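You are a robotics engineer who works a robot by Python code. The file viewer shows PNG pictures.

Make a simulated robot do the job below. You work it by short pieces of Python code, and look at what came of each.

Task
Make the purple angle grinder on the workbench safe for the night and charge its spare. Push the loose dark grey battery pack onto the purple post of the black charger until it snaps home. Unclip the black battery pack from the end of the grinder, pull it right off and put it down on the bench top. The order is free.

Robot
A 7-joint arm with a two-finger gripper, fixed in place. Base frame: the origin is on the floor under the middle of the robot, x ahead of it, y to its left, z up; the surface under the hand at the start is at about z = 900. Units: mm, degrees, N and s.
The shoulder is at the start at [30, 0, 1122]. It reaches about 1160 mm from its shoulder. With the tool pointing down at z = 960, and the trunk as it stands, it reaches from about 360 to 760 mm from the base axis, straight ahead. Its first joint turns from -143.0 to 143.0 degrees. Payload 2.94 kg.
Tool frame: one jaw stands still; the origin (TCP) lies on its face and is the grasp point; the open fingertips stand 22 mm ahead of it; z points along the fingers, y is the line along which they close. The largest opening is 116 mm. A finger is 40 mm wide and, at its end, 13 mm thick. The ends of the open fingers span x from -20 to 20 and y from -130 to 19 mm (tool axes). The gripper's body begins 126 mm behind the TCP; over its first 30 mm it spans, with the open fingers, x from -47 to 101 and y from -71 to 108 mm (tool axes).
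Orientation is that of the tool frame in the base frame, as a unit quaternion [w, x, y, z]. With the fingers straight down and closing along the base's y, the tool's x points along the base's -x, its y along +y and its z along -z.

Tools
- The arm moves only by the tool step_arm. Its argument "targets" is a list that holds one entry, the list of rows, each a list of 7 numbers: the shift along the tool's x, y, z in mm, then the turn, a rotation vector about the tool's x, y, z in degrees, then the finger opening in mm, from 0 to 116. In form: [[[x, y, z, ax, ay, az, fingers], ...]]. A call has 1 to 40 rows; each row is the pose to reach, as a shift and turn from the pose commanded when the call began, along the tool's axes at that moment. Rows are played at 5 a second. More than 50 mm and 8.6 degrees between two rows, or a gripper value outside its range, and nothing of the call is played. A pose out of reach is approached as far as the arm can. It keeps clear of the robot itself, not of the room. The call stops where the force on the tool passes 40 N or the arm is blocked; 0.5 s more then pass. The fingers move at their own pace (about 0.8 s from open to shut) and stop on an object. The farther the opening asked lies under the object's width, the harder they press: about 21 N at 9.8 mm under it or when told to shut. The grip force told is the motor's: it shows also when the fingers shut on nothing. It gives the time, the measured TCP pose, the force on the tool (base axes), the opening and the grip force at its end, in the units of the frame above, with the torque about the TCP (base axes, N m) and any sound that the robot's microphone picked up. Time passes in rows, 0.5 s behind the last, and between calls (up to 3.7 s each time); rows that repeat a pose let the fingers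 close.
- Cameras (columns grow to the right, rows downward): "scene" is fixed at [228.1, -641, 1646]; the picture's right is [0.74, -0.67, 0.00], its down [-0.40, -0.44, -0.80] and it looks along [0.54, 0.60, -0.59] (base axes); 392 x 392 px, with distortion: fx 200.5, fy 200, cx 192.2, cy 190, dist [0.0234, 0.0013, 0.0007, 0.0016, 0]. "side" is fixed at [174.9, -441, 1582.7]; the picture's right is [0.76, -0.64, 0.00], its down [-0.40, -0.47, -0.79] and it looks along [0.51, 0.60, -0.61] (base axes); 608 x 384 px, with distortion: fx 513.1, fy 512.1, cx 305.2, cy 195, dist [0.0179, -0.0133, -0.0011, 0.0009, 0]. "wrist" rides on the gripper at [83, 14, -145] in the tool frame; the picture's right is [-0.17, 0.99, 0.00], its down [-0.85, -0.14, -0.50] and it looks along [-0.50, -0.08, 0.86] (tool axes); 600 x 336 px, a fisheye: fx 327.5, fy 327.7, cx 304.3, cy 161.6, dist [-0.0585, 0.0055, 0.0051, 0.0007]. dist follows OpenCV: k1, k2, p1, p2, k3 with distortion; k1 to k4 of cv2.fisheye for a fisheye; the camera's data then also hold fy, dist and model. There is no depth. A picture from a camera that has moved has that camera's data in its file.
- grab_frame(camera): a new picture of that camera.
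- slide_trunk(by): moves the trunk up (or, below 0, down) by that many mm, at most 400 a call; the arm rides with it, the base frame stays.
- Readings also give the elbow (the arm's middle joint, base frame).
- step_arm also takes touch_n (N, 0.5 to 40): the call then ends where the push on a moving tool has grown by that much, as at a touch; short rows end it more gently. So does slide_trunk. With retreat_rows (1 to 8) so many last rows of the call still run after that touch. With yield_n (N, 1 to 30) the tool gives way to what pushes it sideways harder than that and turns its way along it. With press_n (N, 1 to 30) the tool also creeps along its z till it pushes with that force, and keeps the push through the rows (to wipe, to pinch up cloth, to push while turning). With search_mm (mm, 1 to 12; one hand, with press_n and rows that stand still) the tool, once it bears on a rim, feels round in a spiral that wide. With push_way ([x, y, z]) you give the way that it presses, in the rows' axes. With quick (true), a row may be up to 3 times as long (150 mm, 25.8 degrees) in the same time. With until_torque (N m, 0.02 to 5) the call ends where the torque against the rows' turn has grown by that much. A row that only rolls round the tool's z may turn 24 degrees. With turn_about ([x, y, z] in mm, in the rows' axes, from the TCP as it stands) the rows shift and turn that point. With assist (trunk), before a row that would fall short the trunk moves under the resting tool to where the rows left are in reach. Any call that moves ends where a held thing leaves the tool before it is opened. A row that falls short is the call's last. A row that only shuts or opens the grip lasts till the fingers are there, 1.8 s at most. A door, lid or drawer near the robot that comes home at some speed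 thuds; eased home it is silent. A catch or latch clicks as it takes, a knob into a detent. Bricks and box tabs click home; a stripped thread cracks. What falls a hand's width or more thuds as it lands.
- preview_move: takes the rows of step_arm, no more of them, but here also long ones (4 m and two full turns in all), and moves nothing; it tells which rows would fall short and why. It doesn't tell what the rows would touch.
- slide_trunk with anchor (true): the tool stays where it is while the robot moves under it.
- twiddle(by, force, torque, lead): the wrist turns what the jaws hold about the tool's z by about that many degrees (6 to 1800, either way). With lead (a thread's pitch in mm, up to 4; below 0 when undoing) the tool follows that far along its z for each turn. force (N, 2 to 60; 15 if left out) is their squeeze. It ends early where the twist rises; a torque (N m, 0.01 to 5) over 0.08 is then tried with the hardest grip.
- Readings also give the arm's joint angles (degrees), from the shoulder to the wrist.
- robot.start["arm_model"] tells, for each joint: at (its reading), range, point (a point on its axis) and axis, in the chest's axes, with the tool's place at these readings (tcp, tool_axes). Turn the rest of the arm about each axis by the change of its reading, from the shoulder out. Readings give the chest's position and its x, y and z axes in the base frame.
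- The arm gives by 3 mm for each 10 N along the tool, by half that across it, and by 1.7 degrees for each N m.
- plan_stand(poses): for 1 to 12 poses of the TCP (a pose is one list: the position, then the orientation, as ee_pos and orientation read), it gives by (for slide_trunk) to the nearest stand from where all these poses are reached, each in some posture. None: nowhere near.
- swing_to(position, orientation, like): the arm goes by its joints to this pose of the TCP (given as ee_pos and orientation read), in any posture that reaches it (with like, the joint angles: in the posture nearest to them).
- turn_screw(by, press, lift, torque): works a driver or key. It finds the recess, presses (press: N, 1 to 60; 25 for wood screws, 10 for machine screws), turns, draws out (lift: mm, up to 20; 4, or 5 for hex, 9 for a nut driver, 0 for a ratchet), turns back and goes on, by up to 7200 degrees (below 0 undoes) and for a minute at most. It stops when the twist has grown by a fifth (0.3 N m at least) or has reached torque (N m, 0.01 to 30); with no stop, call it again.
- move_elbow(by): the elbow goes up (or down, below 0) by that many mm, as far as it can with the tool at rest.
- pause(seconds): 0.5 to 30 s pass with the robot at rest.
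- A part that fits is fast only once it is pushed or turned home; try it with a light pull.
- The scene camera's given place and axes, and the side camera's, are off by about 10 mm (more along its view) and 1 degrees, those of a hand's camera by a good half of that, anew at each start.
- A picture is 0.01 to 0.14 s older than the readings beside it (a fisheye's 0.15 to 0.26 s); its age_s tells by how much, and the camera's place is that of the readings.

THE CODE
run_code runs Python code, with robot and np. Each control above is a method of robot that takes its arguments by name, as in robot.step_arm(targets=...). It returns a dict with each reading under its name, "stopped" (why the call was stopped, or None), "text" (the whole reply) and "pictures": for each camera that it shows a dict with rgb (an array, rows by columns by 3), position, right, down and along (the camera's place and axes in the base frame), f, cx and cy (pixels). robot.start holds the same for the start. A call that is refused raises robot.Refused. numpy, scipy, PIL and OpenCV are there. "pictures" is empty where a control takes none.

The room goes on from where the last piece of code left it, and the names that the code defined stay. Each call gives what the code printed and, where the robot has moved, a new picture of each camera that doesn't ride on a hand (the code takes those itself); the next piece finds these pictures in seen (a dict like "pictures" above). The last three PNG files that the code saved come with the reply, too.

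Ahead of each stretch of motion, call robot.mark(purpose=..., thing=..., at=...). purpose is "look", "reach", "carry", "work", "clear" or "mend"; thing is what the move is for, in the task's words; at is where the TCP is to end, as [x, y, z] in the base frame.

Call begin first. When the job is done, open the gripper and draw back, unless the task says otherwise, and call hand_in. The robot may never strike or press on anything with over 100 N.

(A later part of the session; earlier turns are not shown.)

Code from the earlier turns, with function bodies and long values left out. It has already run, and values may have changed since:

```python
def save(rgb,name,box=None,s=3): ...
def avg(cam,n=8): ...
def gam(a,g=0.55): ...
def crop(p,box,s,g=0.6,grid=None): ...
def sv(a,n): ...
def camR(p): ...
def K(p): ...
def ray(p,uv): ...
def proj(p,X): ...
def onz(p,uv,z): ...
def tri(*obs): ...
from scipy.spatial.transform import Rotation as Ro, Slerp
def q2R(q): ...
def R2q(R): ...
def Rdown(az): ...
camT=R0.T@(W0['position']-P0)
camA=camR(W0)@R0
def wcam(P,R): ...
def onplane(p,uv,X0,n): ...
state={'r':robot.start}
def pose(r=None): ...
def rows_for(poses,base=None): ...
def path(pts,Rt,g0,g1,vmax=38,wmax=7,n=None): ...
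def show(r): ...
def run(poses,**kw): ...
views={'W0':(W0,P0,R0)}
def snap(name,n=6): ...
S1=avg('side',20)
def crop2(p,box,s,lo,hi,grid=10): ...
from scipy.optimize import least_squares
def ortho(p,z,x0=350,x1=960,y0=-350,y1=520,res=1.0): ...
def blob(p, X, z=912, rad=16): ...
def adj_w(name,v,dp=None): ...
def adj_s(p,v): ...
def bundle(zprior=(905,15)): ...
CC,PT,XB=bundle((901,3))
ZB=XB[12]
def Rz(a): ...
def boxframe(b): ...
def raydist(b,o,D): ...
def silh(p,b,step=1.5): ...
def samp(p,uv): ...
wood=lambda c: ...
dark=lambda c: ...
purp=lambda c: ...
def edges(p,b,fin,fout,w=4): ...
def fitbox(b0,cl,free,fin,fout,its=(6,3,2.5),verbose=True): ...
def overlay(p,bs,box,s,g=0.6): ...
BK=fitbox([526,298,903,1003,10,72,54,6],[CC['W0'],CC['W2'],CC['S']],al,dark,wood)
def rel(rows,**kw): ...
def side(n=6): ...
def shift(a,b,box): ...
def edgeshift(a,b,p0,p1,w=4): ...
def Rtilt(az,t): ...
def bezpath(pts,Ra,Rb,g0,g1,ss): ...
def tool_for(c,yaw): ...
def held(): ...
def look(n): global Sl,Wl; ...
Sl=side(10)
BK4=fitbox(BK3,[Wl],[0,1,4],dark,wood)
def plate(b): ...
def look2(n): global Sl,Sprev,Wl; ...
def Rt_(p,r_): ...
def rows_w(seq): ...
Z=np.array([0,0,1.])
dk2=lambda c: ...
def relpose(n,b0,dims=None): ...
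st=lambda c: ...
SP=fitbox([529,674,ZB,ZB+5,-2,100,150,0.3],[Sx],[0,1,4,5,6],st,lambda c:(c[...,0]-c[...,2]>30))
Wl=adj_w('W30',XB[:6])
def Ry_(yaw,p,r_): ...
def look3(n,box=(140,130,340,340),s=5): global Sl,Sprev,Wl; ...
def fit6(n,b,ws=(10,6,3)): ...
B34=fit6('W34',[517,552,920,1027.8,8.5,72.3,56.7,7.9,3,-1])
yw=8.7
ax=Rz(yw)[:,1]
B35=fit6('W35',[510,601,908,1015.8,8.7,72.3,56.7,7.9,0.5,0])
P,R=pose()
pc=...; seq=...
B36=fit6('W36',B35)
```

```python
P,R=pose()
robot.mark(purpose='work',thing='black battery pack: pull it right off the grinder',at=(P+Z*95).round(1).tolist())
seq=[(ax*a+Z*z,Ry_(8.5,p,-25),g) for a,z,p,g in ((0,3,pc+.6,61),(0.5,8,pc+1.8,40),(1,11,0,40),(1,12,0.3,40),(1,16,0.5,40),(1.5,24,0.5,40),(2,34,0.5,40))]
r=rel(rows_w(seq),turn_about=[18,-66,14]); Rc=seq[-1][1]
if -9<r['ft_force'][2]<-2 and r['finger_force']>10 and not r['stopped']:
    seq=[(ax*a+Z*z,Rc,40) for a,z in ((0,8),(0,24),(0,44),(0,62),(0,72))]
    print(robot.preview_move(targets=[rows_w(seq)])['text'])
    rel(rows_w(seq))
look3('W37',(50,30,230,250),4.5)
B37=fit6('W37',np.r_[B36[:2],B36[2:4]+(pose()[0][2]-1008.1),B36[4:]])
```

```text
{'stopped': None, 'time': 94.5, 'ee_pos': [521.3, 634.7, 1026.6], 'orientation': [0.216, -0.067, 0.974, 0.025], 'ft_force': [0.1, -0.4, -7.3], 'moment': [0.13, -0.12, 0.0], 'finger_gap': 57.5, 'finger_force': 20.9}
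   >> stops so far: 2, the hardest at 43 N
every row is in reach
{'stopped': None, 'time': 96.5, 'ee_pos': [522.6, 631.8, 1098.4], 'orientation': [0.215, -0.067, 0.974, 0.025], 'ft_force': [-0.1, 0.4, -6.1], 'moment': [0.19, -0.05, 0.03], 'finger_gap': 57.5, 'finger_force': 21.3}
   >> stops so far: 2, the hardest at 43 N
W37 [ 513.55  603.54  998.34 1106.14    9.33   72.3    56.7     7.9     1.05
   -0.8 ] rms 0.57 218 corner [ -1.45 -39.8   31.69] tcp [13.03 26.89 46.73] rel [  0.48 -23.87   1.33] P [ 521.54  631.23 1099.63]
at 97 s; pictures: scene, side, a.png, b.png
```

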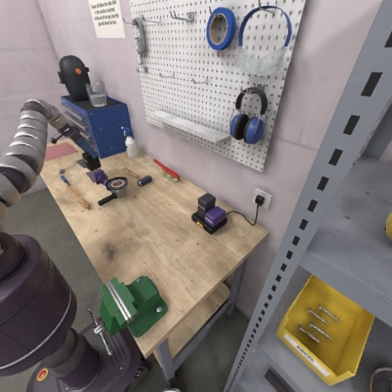

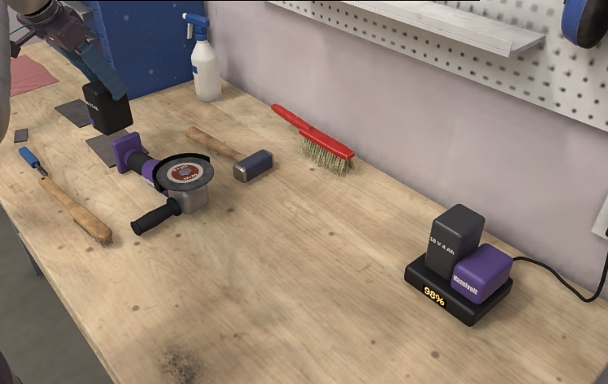

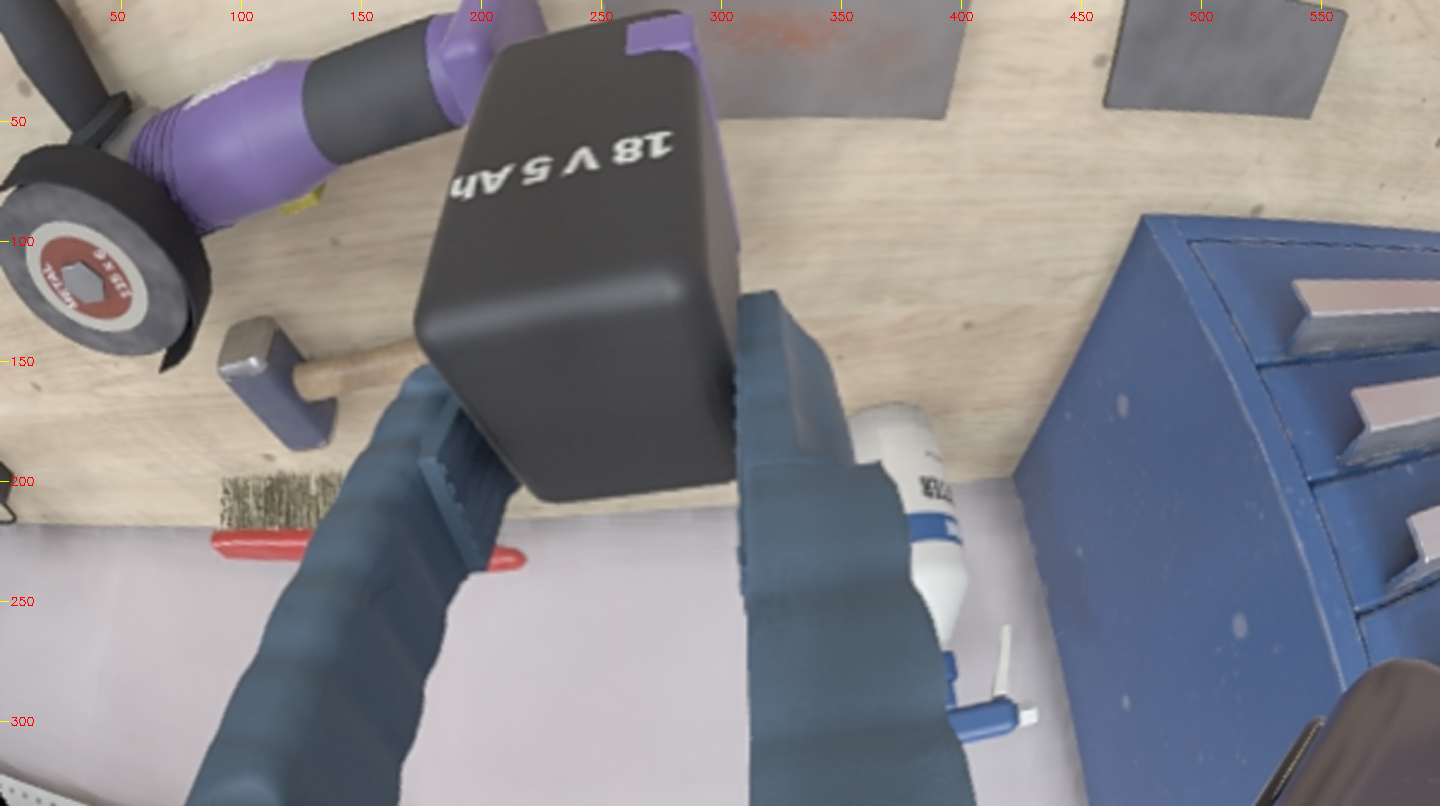

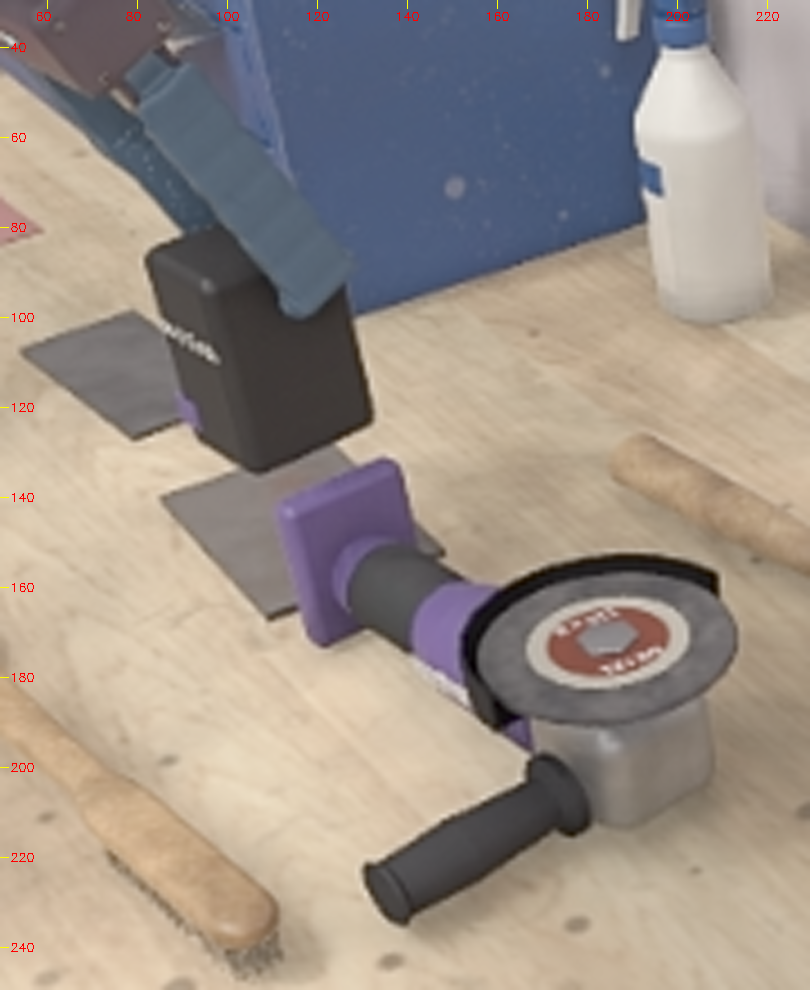

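```python
P,R=pose(); Rp=Ry_(5,0.2,-24.3)
C=np.array([703,212,ZB]); T=C+Rz(5)@np.array([13,28,100.6])
robot.mark(purpose='carry',thing='black battery pack to the bench top',at=T.round(1).tolist())
pp=path([P+[70,-110,45],T+[0,10,130],T+[0,0,14]],Rp,40,40,vmax=36)
print(np.array([p[0] for p in pp]).round().T)
pv=robot.preview_move(targets=[rows_for(pp)])['text']; print(pv)
if pv.startswith('every'):
    rel(rows_for(pp))
    P,R=pose()
    rel(rows_for([(np.r_[P[:2],T[2]+d],R,40) for d in (10,6,3.5,1.5,0,-1.5,-3,-4.5,-6,-7.5)]),touch_n=5)
    look3('W38',(200,60,380,280),4.5)
    B38=fit6('W38',[C[0],C[1],ZB,ZB+107.8,5,72.3,56.7,7.9,0,0])
```

```text
[[ 524.  529.  536.  545.  556.  569.  582.  596.  611.  626.  641.  655.
   669.  681.  692.  701.  707.  711.  713.  713.  714.]
 [ 629.  622.  610.  594.  574.  551.  525.  497.  468.  437.  406.  376.
   347.  319.  295.  274.  258.  248.  243.  241.  241.]
 [1099. 1102. 1106. 1110. 1114. 1118. 1121. 1123. 1123. 1122. 1119. 1114.
  1107. 1098. 1086. 1073. 1057. 1042. 1028. 1019. 1016.]]
every row is in reach
{'stopped': None, 'time': 101.6, 'ee_pos': [710.3, 239.4, 1015.9], 'orientation': [0.209, -0.043, 0.977, 0.003], 'ft_force': [-0.1, 0.1, -5.9], 'moment': [0.17, -0.12, -0.01], 'finger_gap': 57.5, 'finger_force': 20.6}
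   >> stops so far: 2, the hardest at 43 N
{'stopped': "stopped in row 9: the force on the tool changed by as much as was asked; the commanded pose now lies on the row's line, as far along as the tool got", 'time': 103.8, 'ee_pos': [709.8, 240.0, 1002.1], 'orientation': [0.21, -0.043, 0.977, 0.004], 'ft_force': [0.1, -0.3, -3.7], 'moment': [0.13, -0.04, -0.03], 'finger_gap': 57.5, 'finger_force': 20.6}
   >> stops so far: 2, the hardest at 43 N
   >> stopped in row 9: the force on the tool changed by as much as was asked; the commanded pose now lies on the row's line, as far along as the tool got
W38 [ 698.85  209.4   906.11 1013.91    5.87   72.3    56.7     7.9    -1.15
    3.55] rms 0.34 251 corner [ -0.88 -40.04  30.44] tcp [12.29 26.59 46.89] rel [ -0.09 -27.57   1.06] P [ 711.11  238.33 1005.5 ]
at 104 s; pictures: scene, side, a.png, b.png
```

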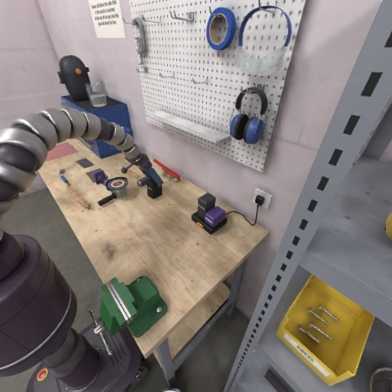

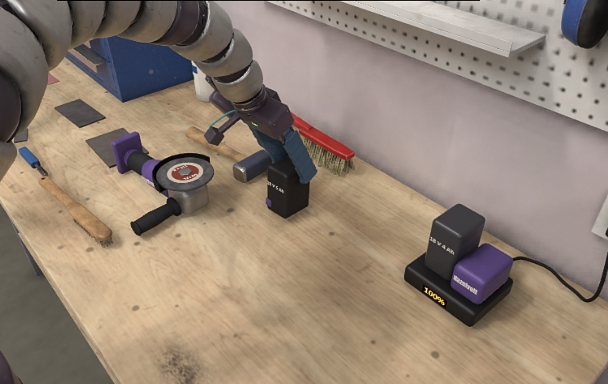

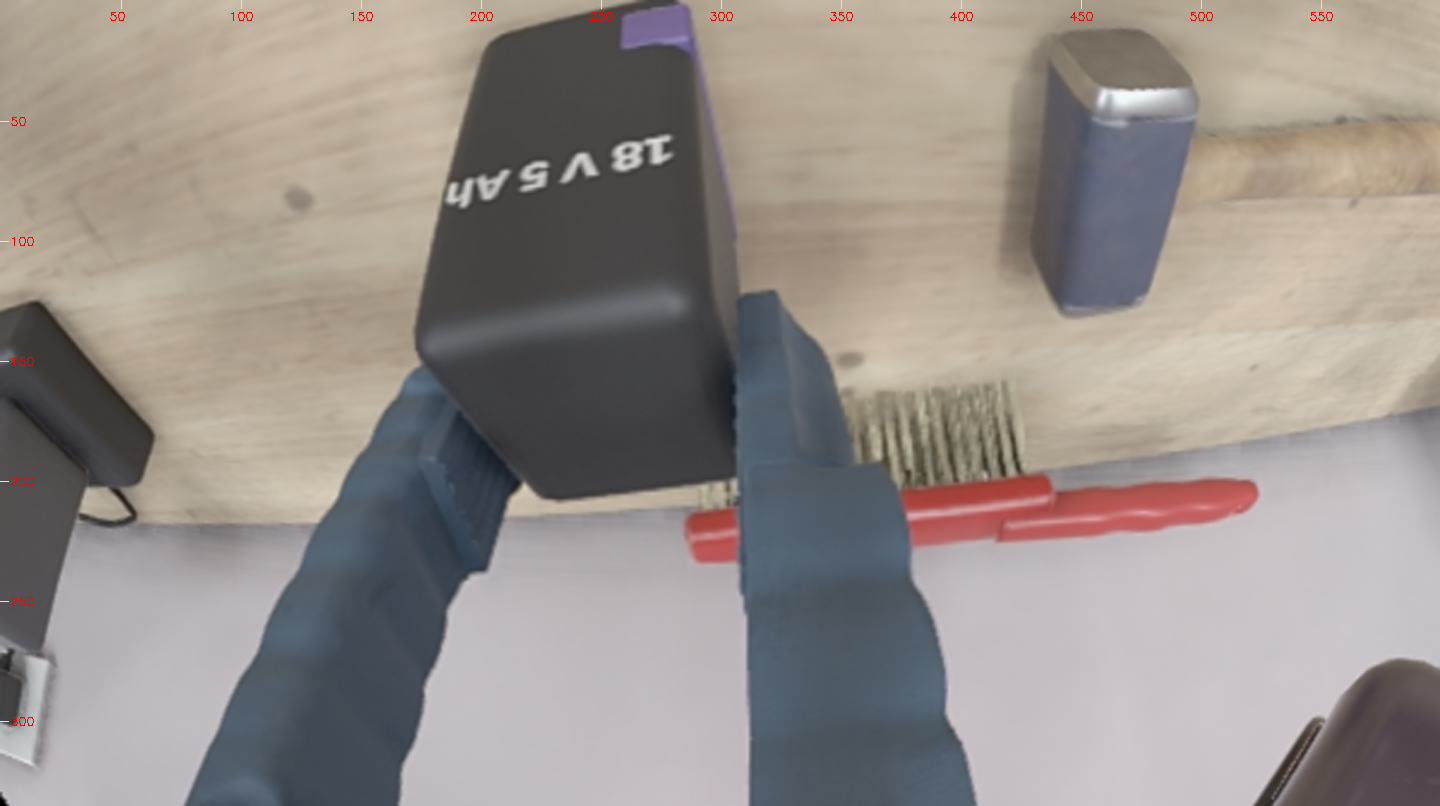

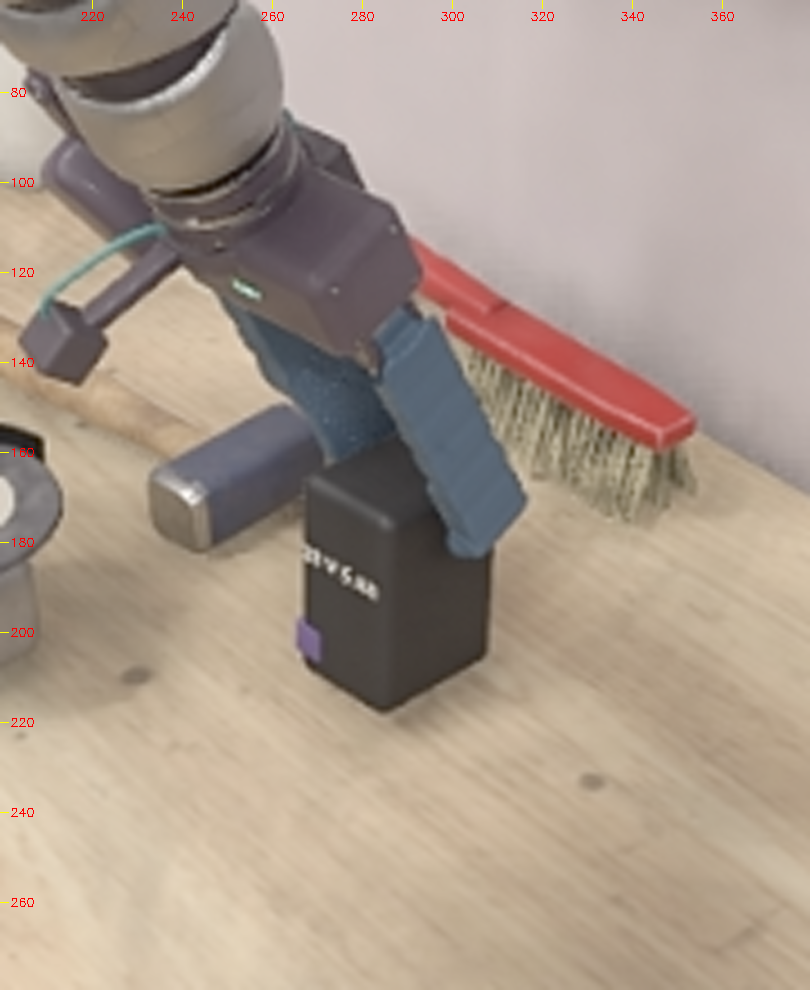

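```python
w37=adj_w('W37',XB[:6]); w22=adj_w('W22',XB[:6])
def cyl(obs,c0):
    def res(v):
        r=[]
        for p,uv,b in obs:
            o,d=ray(p,uv); a=Rz(b[4])[:,1]; n=np.cross(d,a); n/=np.linalg.norm(n); r.append(abs((np.r_[b[:2],v[0]]-o)@n)-v[1])
        return r
    s=least_squares(res,c0); print(s.x,s.fun)
cyl([(w22,(165,97.5),BK4),(w22,(175,147),BK4),(CC['S'],(232,221.7),BK),(CC['S'],(220,242.7),BK)],[944,22])
print([Rz(BK4[4]).T@(onz(w22,u,966)-np.r_[BK4[:2],0]) for u in ((135.5,125),(188,112))])
Sg=Sl; nut=onz(Sg,(184.5,171),989.3); print('nut now',nut,onz(w37,(34.5,117.5),989.3),'start',PT['nut'])
P,R=pose(); a5=Rz(5)[:,1]; u5=Rz(5)[:,0]
R2=R@Ro.from_rotvec([0,-2.7,0],degrees=True).as_matrix(); Q=P-u5*4.7-Z*3
pp=path([Q],R2,40,40,n=3)
rel(rows_for(pp))
P,R=pose()
robot.mark(purpose='clear',thing='black battery pack',at=(P+a5*5+Z*55).round(1).tolist())
pp=[(P,R,70),(P+a5*3,R,76)]+[(P+a5*5+Z*z-u5*z*.2,R,76) for z in (6,20,38,55)]
rel(rows_for(pp))
look3('W39',(80,60,380,280),3.5)
```

```text
[934.25  22.98] [ 0.27  0.27 -0.29 -0.24]
[array([ -14.96, -110.61,  966.  ]), array([-15.38, -58.49, 966.  ])]
nut now [548.16 352.21 989.3 ] [551.59 352.92 989.3 ] start [566.85  35.87 989.34]
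{'stopped': None, 'time': 104.8, 'ee_pos': [706.2, 239.0, 1001.8], 'orientation': [0.237, -0.043, 0.971, 0.004], 'ft_force': [0.0, -0.7, -1.3], 'moment': [0.21, -0.18, 0.03], 'finger_gap': 57.5, 'finger_force': 21.1}
   >> stops so far: 2, the hardest at 43 N
{'stopped': None, 'time': 107.5, 'ee_pos': [695.6, 242.6, 1056.0], 'orientation': [0.235, -0.043, 0.971, 0.005], 'ft_force': [-0.5, 0.2, 0.3], 'moment': [-0.04, -0.01, -0.02], 'finger_gap': 75.7, 'finger_force': 0.0}
   >> stops so far: 2, the hardest at 43 N
at 108 s; pictures: scene, side, a.png, b.png
```

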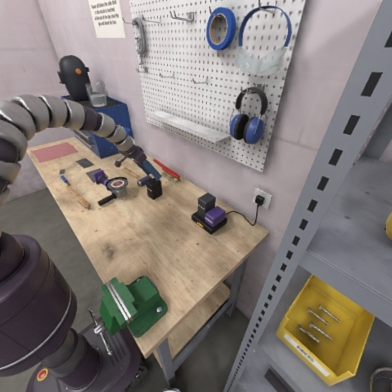

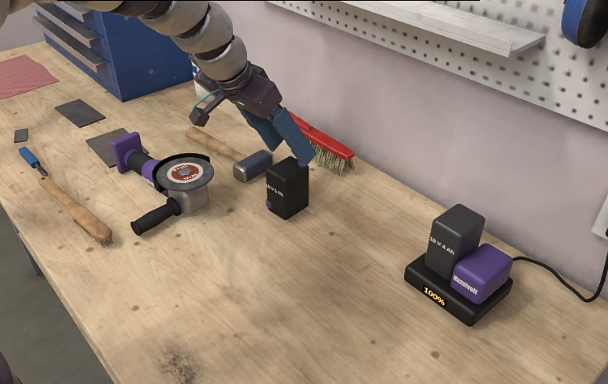

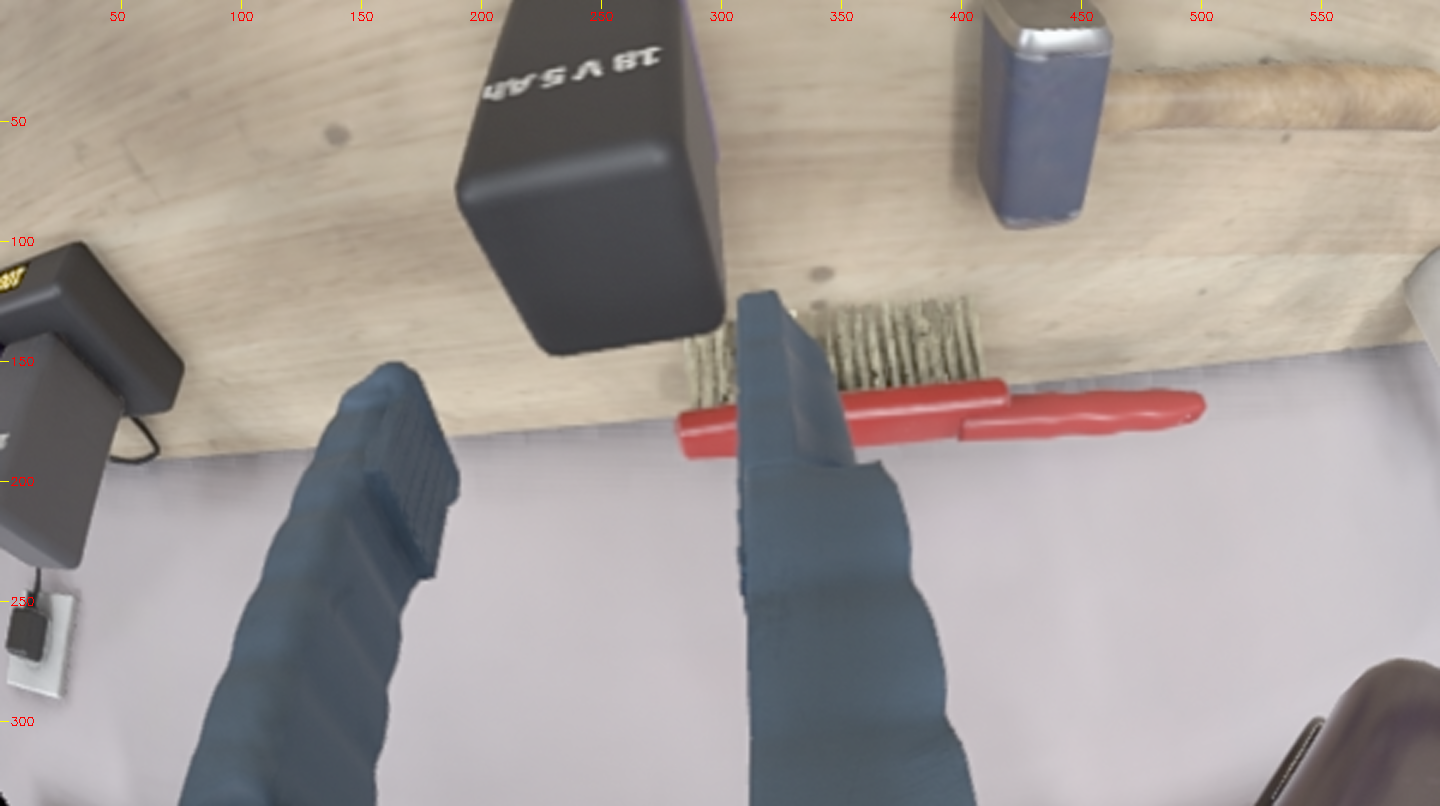

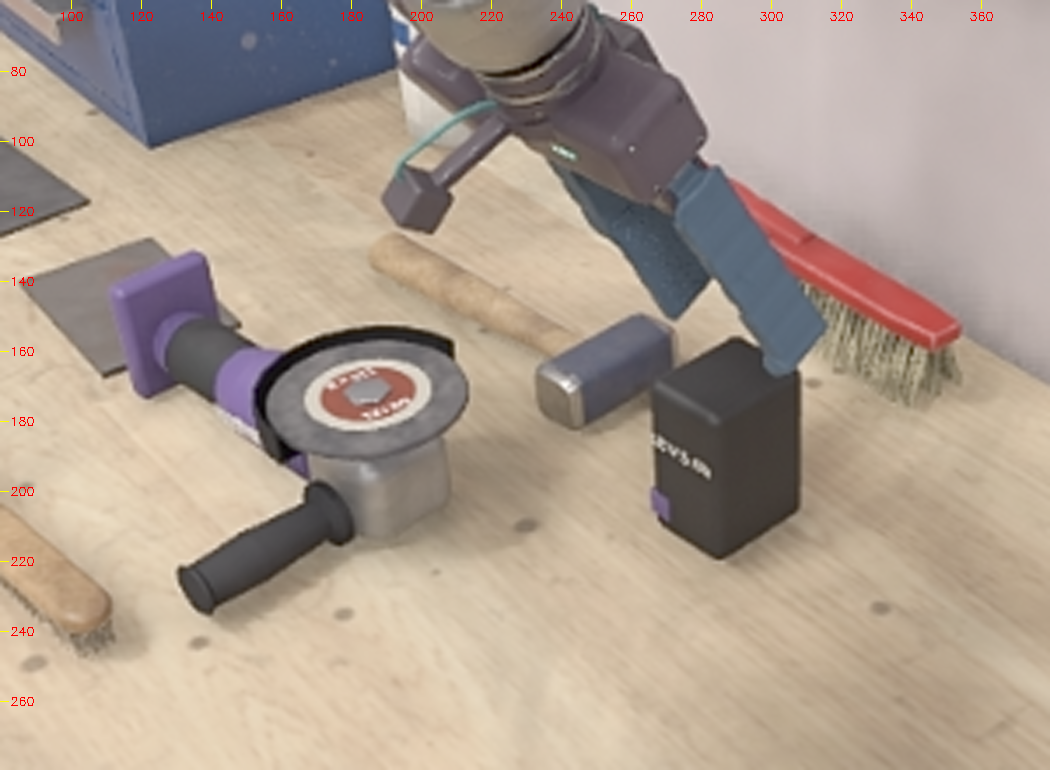

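```python
yw=9.1; ux=Rz(yw)[:,0]; ax=Rz(yw)[:,1]
Hc=np.array([511.4,599.5,934])-ax*86
Gh=Hc-ux*24.5; Gh[2]=930; Rh=Rdown(270+yw)
A=Gh-ux*7+Z*62
P,R=pose()
pp=path([P+[-60,90,30],A+[0,-10,100],A],Rh,76,72)
print(np.array([p[0] for p in pp]).round().T)
H0=np.r_[BK[:2],934]-Rz(10.3)[:,1]*86; G0=H0-Rz(10.3)[:,0]*24.5; G0[2]=930
pv=robot.preview_move(targets=[rows_for(pp+[(Gh,Rh,72),(G0,Rdown(280.3),30),(G0+Z*150,Rdown(280.3),72)])])['text']; print(pv)
if pv.startswith('every'):
    robot.mark(purpose='reach',thing='angle grinder, by its black grip',at=Gh.round(1).tolist())
    rel(rows_for(pp))
    look3('W40',(60,30,260,260),4)
    P,R=pose()
    cylb=np.array([Hc[0],Hc[1],911,957,yw,46,52,22.9])
    sv(overlay(Wl,[cylb],(60,0,460,336),3),'a.png')
```

```text
[[ 694.  690.  684.  676.  666.  653.  640.  625.  609.  593.  577.  560.
   545.  530.  518.  507.  500.  496.  494.  494.  494.]
 [ 245.  250.  259.  271.  285.  301.  319.  339.  359.  380.  401.  421.
   441.  459.  475.  489.  499.  505.  508.  509.  510.]
 [1057. 1058. 1061. 1064. 1067. 1070. 1073. 1074. 1075. 1075. 1073. 1070.
  1065. 1058. 1049. 1038. 1025. 1012. 1001.  994.  992.]]
every row is in reach
{'stopped': None, 'time': 112.0, 'ee_pos': [493.5, 510.1, 992.4], 'orientation': [0.003, 0.758, -0.652, -0.002], 'ft_force': [0.0, -0.6, 0.6], 'moment': [-0.01, 0.01, -0.03], 'finger_gap': 72.6, 'finger_force': 0.1}
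   >> stops so far: 2, the hardest at 43 N
at 112 s; pictures: scene, side, b.png, a.png
```

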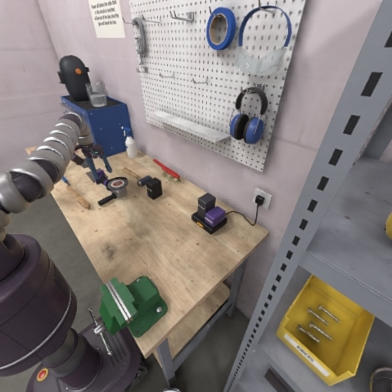

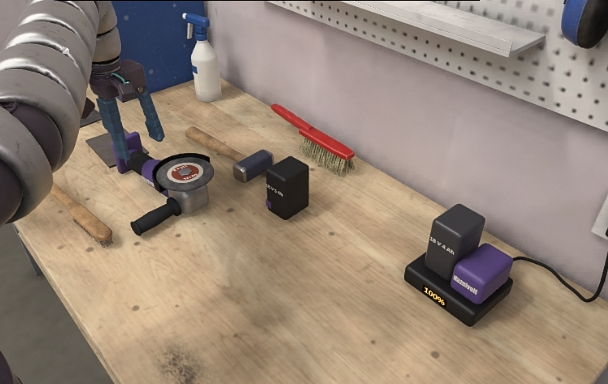

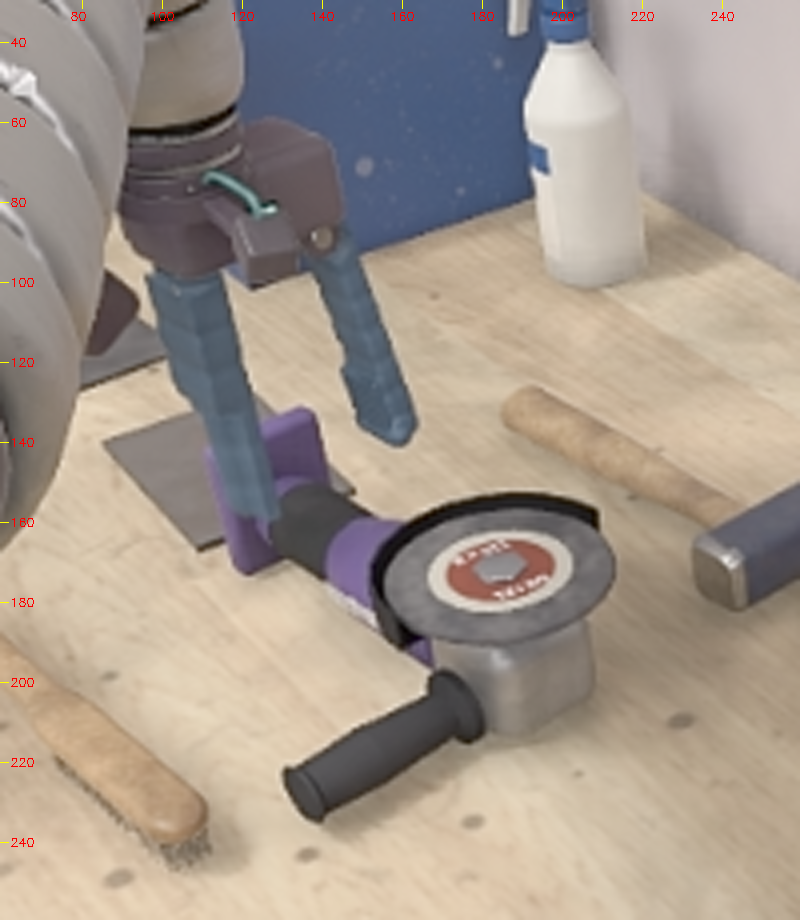

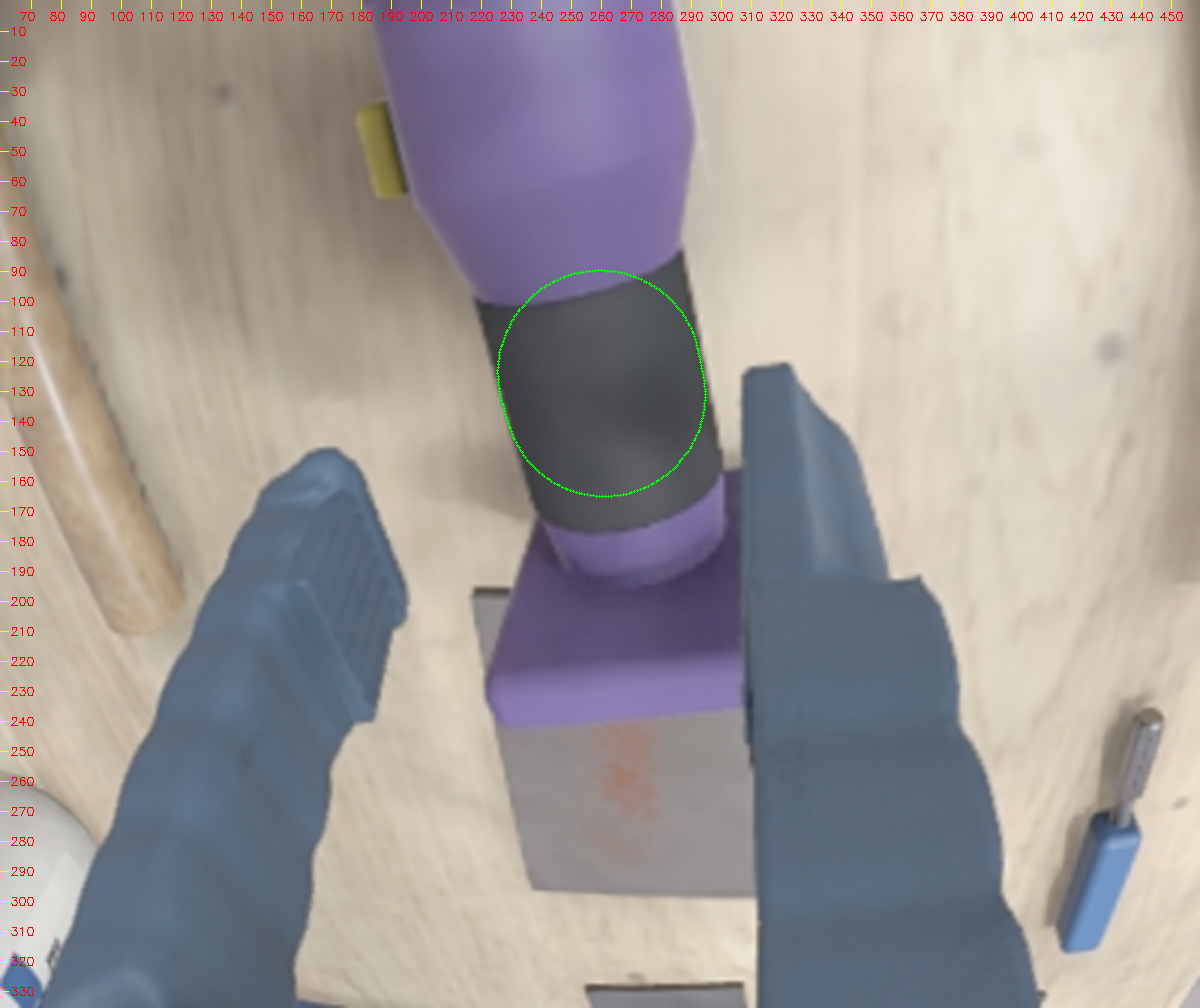

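```python
T=Gh+ax*2+Z*1
pp=path([T-ux*7+Z*8,T],Rh,72,62,n=7)+[(T,Rh,30),(T,Rh,30)]
r=rel(rows_for(pp))
if not r['stopped'] and 40<r['finger_gap']<52:
    P,R=pose(); E=P+np.r_[(G0-Gh)[:2],1.0]
    robot.mark(purpose='carry',thing='angle grinder, back to its place',at=E.round(1).tolist())
    rel(rows_for(path([E],Rz(1.2)@R,30,30,vmax=30)))
look3('W41',(100,60,380,350),3.5)
```

```text
{'stopped': None, 'time': 114.6, 'ee_pos': [501.0, 515.1, 932.9], 'orientation': [0.0, 0.762, -0.647, 0.001], 'ft_force': [-1.2, 2.9, 0.0], 'moment': [0.24, -0.21, -0.18], 'finger_gap': 44.2, 'finger_force': 20.9}
   >> mean force: [0.75, 2.2, 0.39]
   >> stops so far: 2, the hardest at 43 N
{'stopped': None, 'time': 118.2, 'ee_pos': [515.1, 194.2, 932.4], 'orientation': [-0.004, 0.77, -0.638, -0.004], 'ft_force': [-1.0, 4.3, 4.5], 'moment': [0.16, 0.14, 0.07], 'finger_gap': 43.0, 'finger_force': 20.7}
   >> stops so far: 2, the hardest at 43 N
at 118 s; pictures: scene, side, a.png, b.png
```

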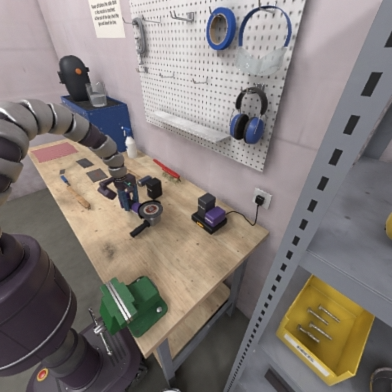

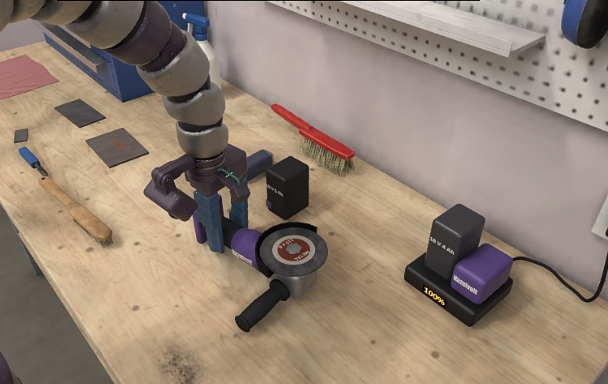

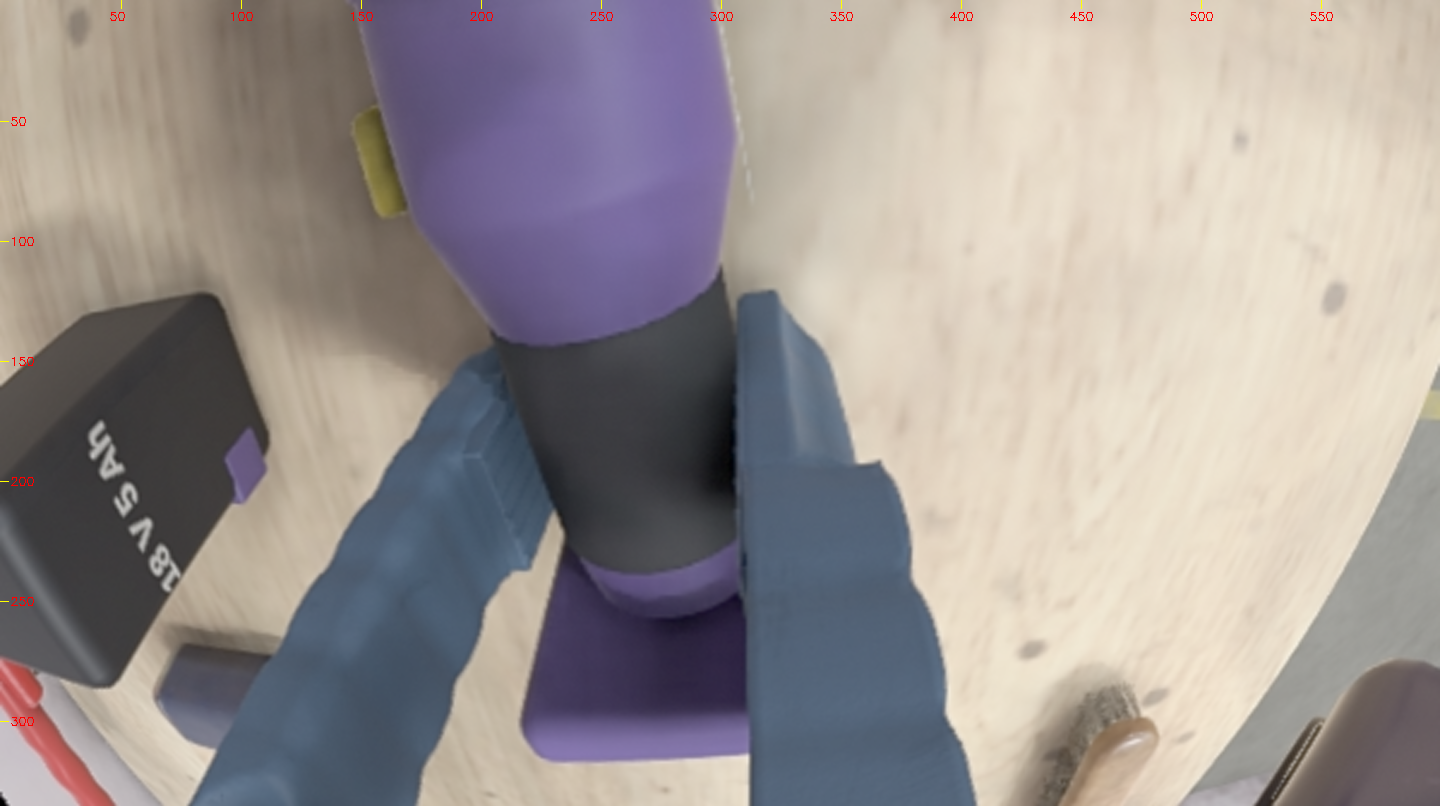

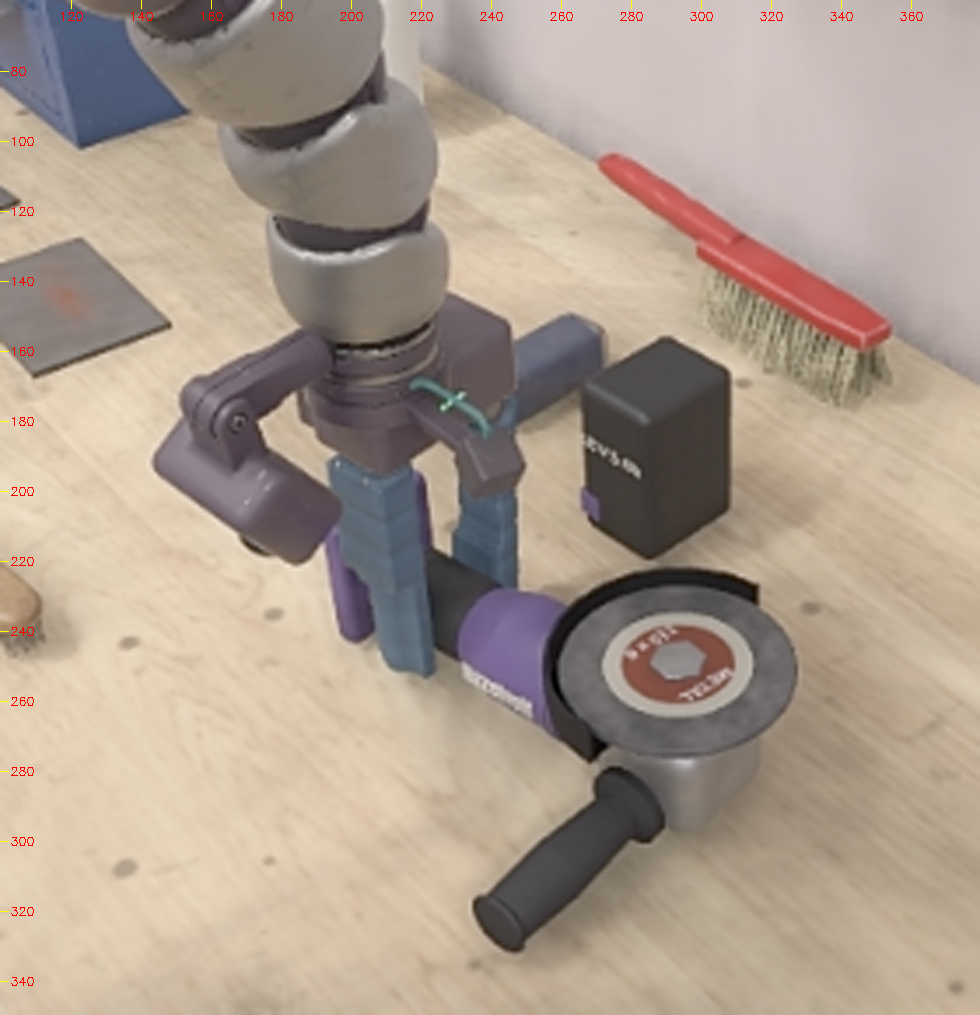

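```python
P,R=pose(); ux=Rz(10.3)[:,0]
E=P-ux*10+Z*230
robot.mark(purpose='clear',thing='angle grinder',at=E.round(1).tolist())
pp=[(P+Z*1,R,60),(P-ux*3+Z*2,R,70)]+[(P-ux*min(10,5+z/20)+Z*z,R,min(116,72+z/4)) for z in (10,28,56,92,132,170,202,222,230)]
rel(rows_for(pp))
Sl=side(12)
for n,b in dict(disc=(255,222,330,280),sidehandle=(228,280,290,335),steel=(84,138,150,170),brush=(35,172,115,250),hammer=(230,152,262,185),red=(310,130,358,180),charger=(455,285,515,330)).items():
    try: print(n,shift(S1,Sl,b))
    except Exception as e: print(n,'n/a')
sv(crop(Sl,(0,60,608,360),2.5,g=0.8),'a.png')
sv(crop(Sl,(390,190,530,335),6),'b.png')
```

```text
{'stopped': None, 'time': 122.5, 'ee_pos': [502.9, 195.6, 1159.4], 'orientation': [-0.001, 0.77, -0.638, -0.002], 'ft_force': [0.2, -0.7, 0.2], 'moment': [0.01, 0.01, -0.03], 'finger_gap': 113.7, 'finger_force': 0.1}
   >> stops so far: 2, the hardest at 43 N
disc [ 1.68 -0.62]
sidehandle [ 1.93 -0.65]
steel [ 0.04 -0.02]
brush [-0.03  0.02]
hammer [0.07 0.06]
red [-0.12  0.06]
charger [1.23 1.16]
at 123 s; pictures: scene, side, a.png, b.png
```

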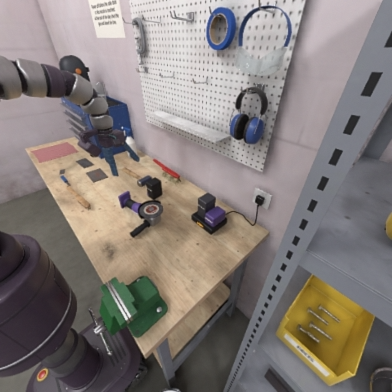

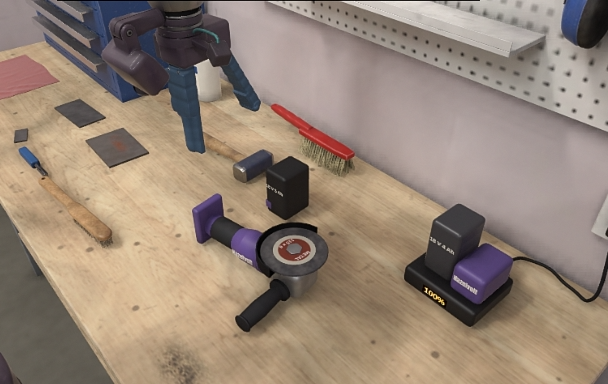

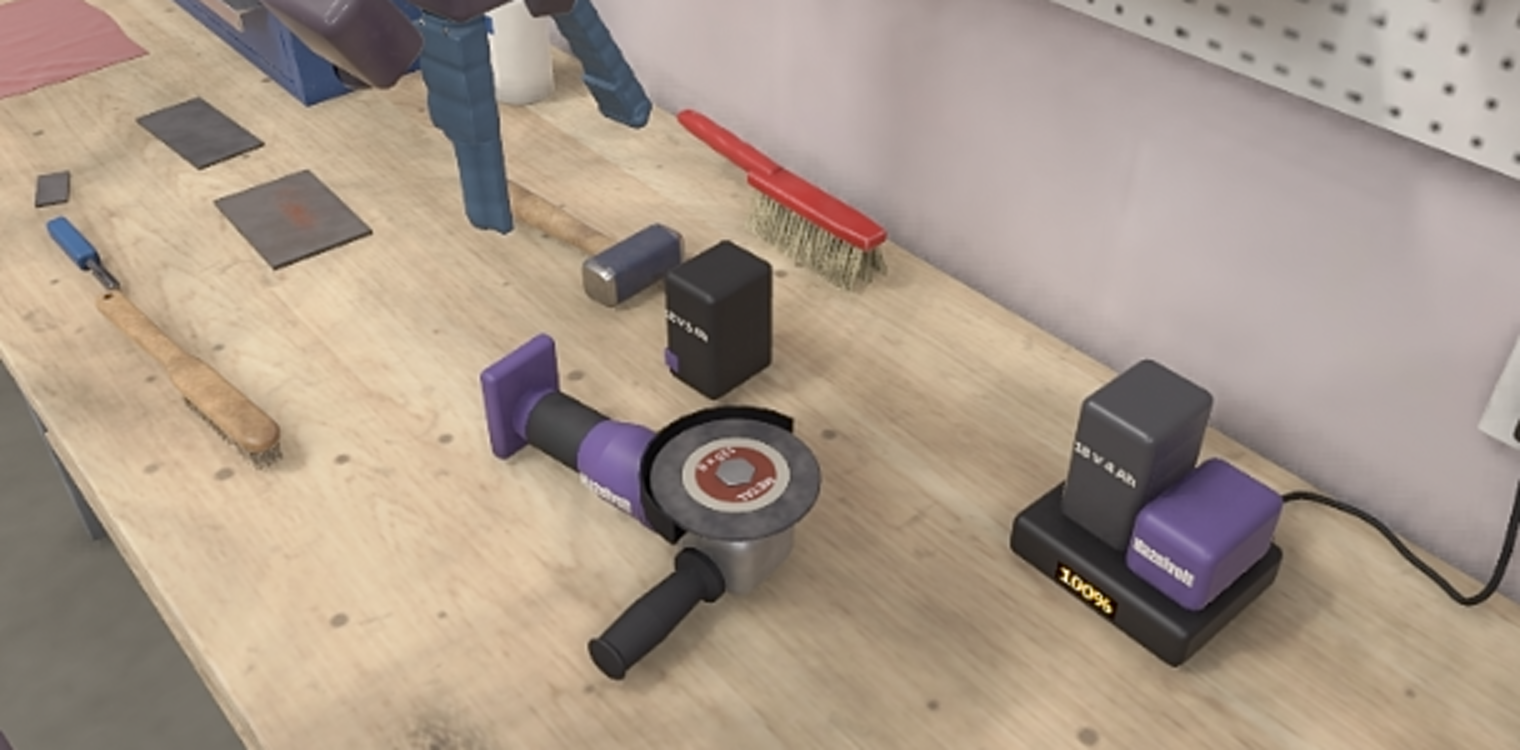

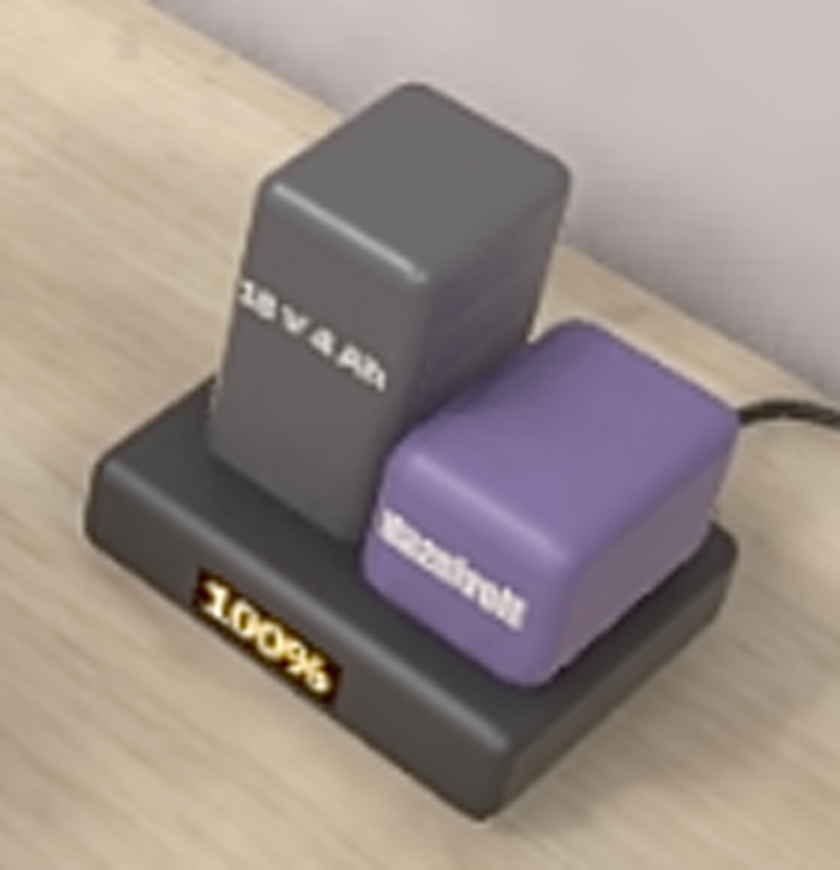

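Request:
hand_in()

```text
Handed in.
```

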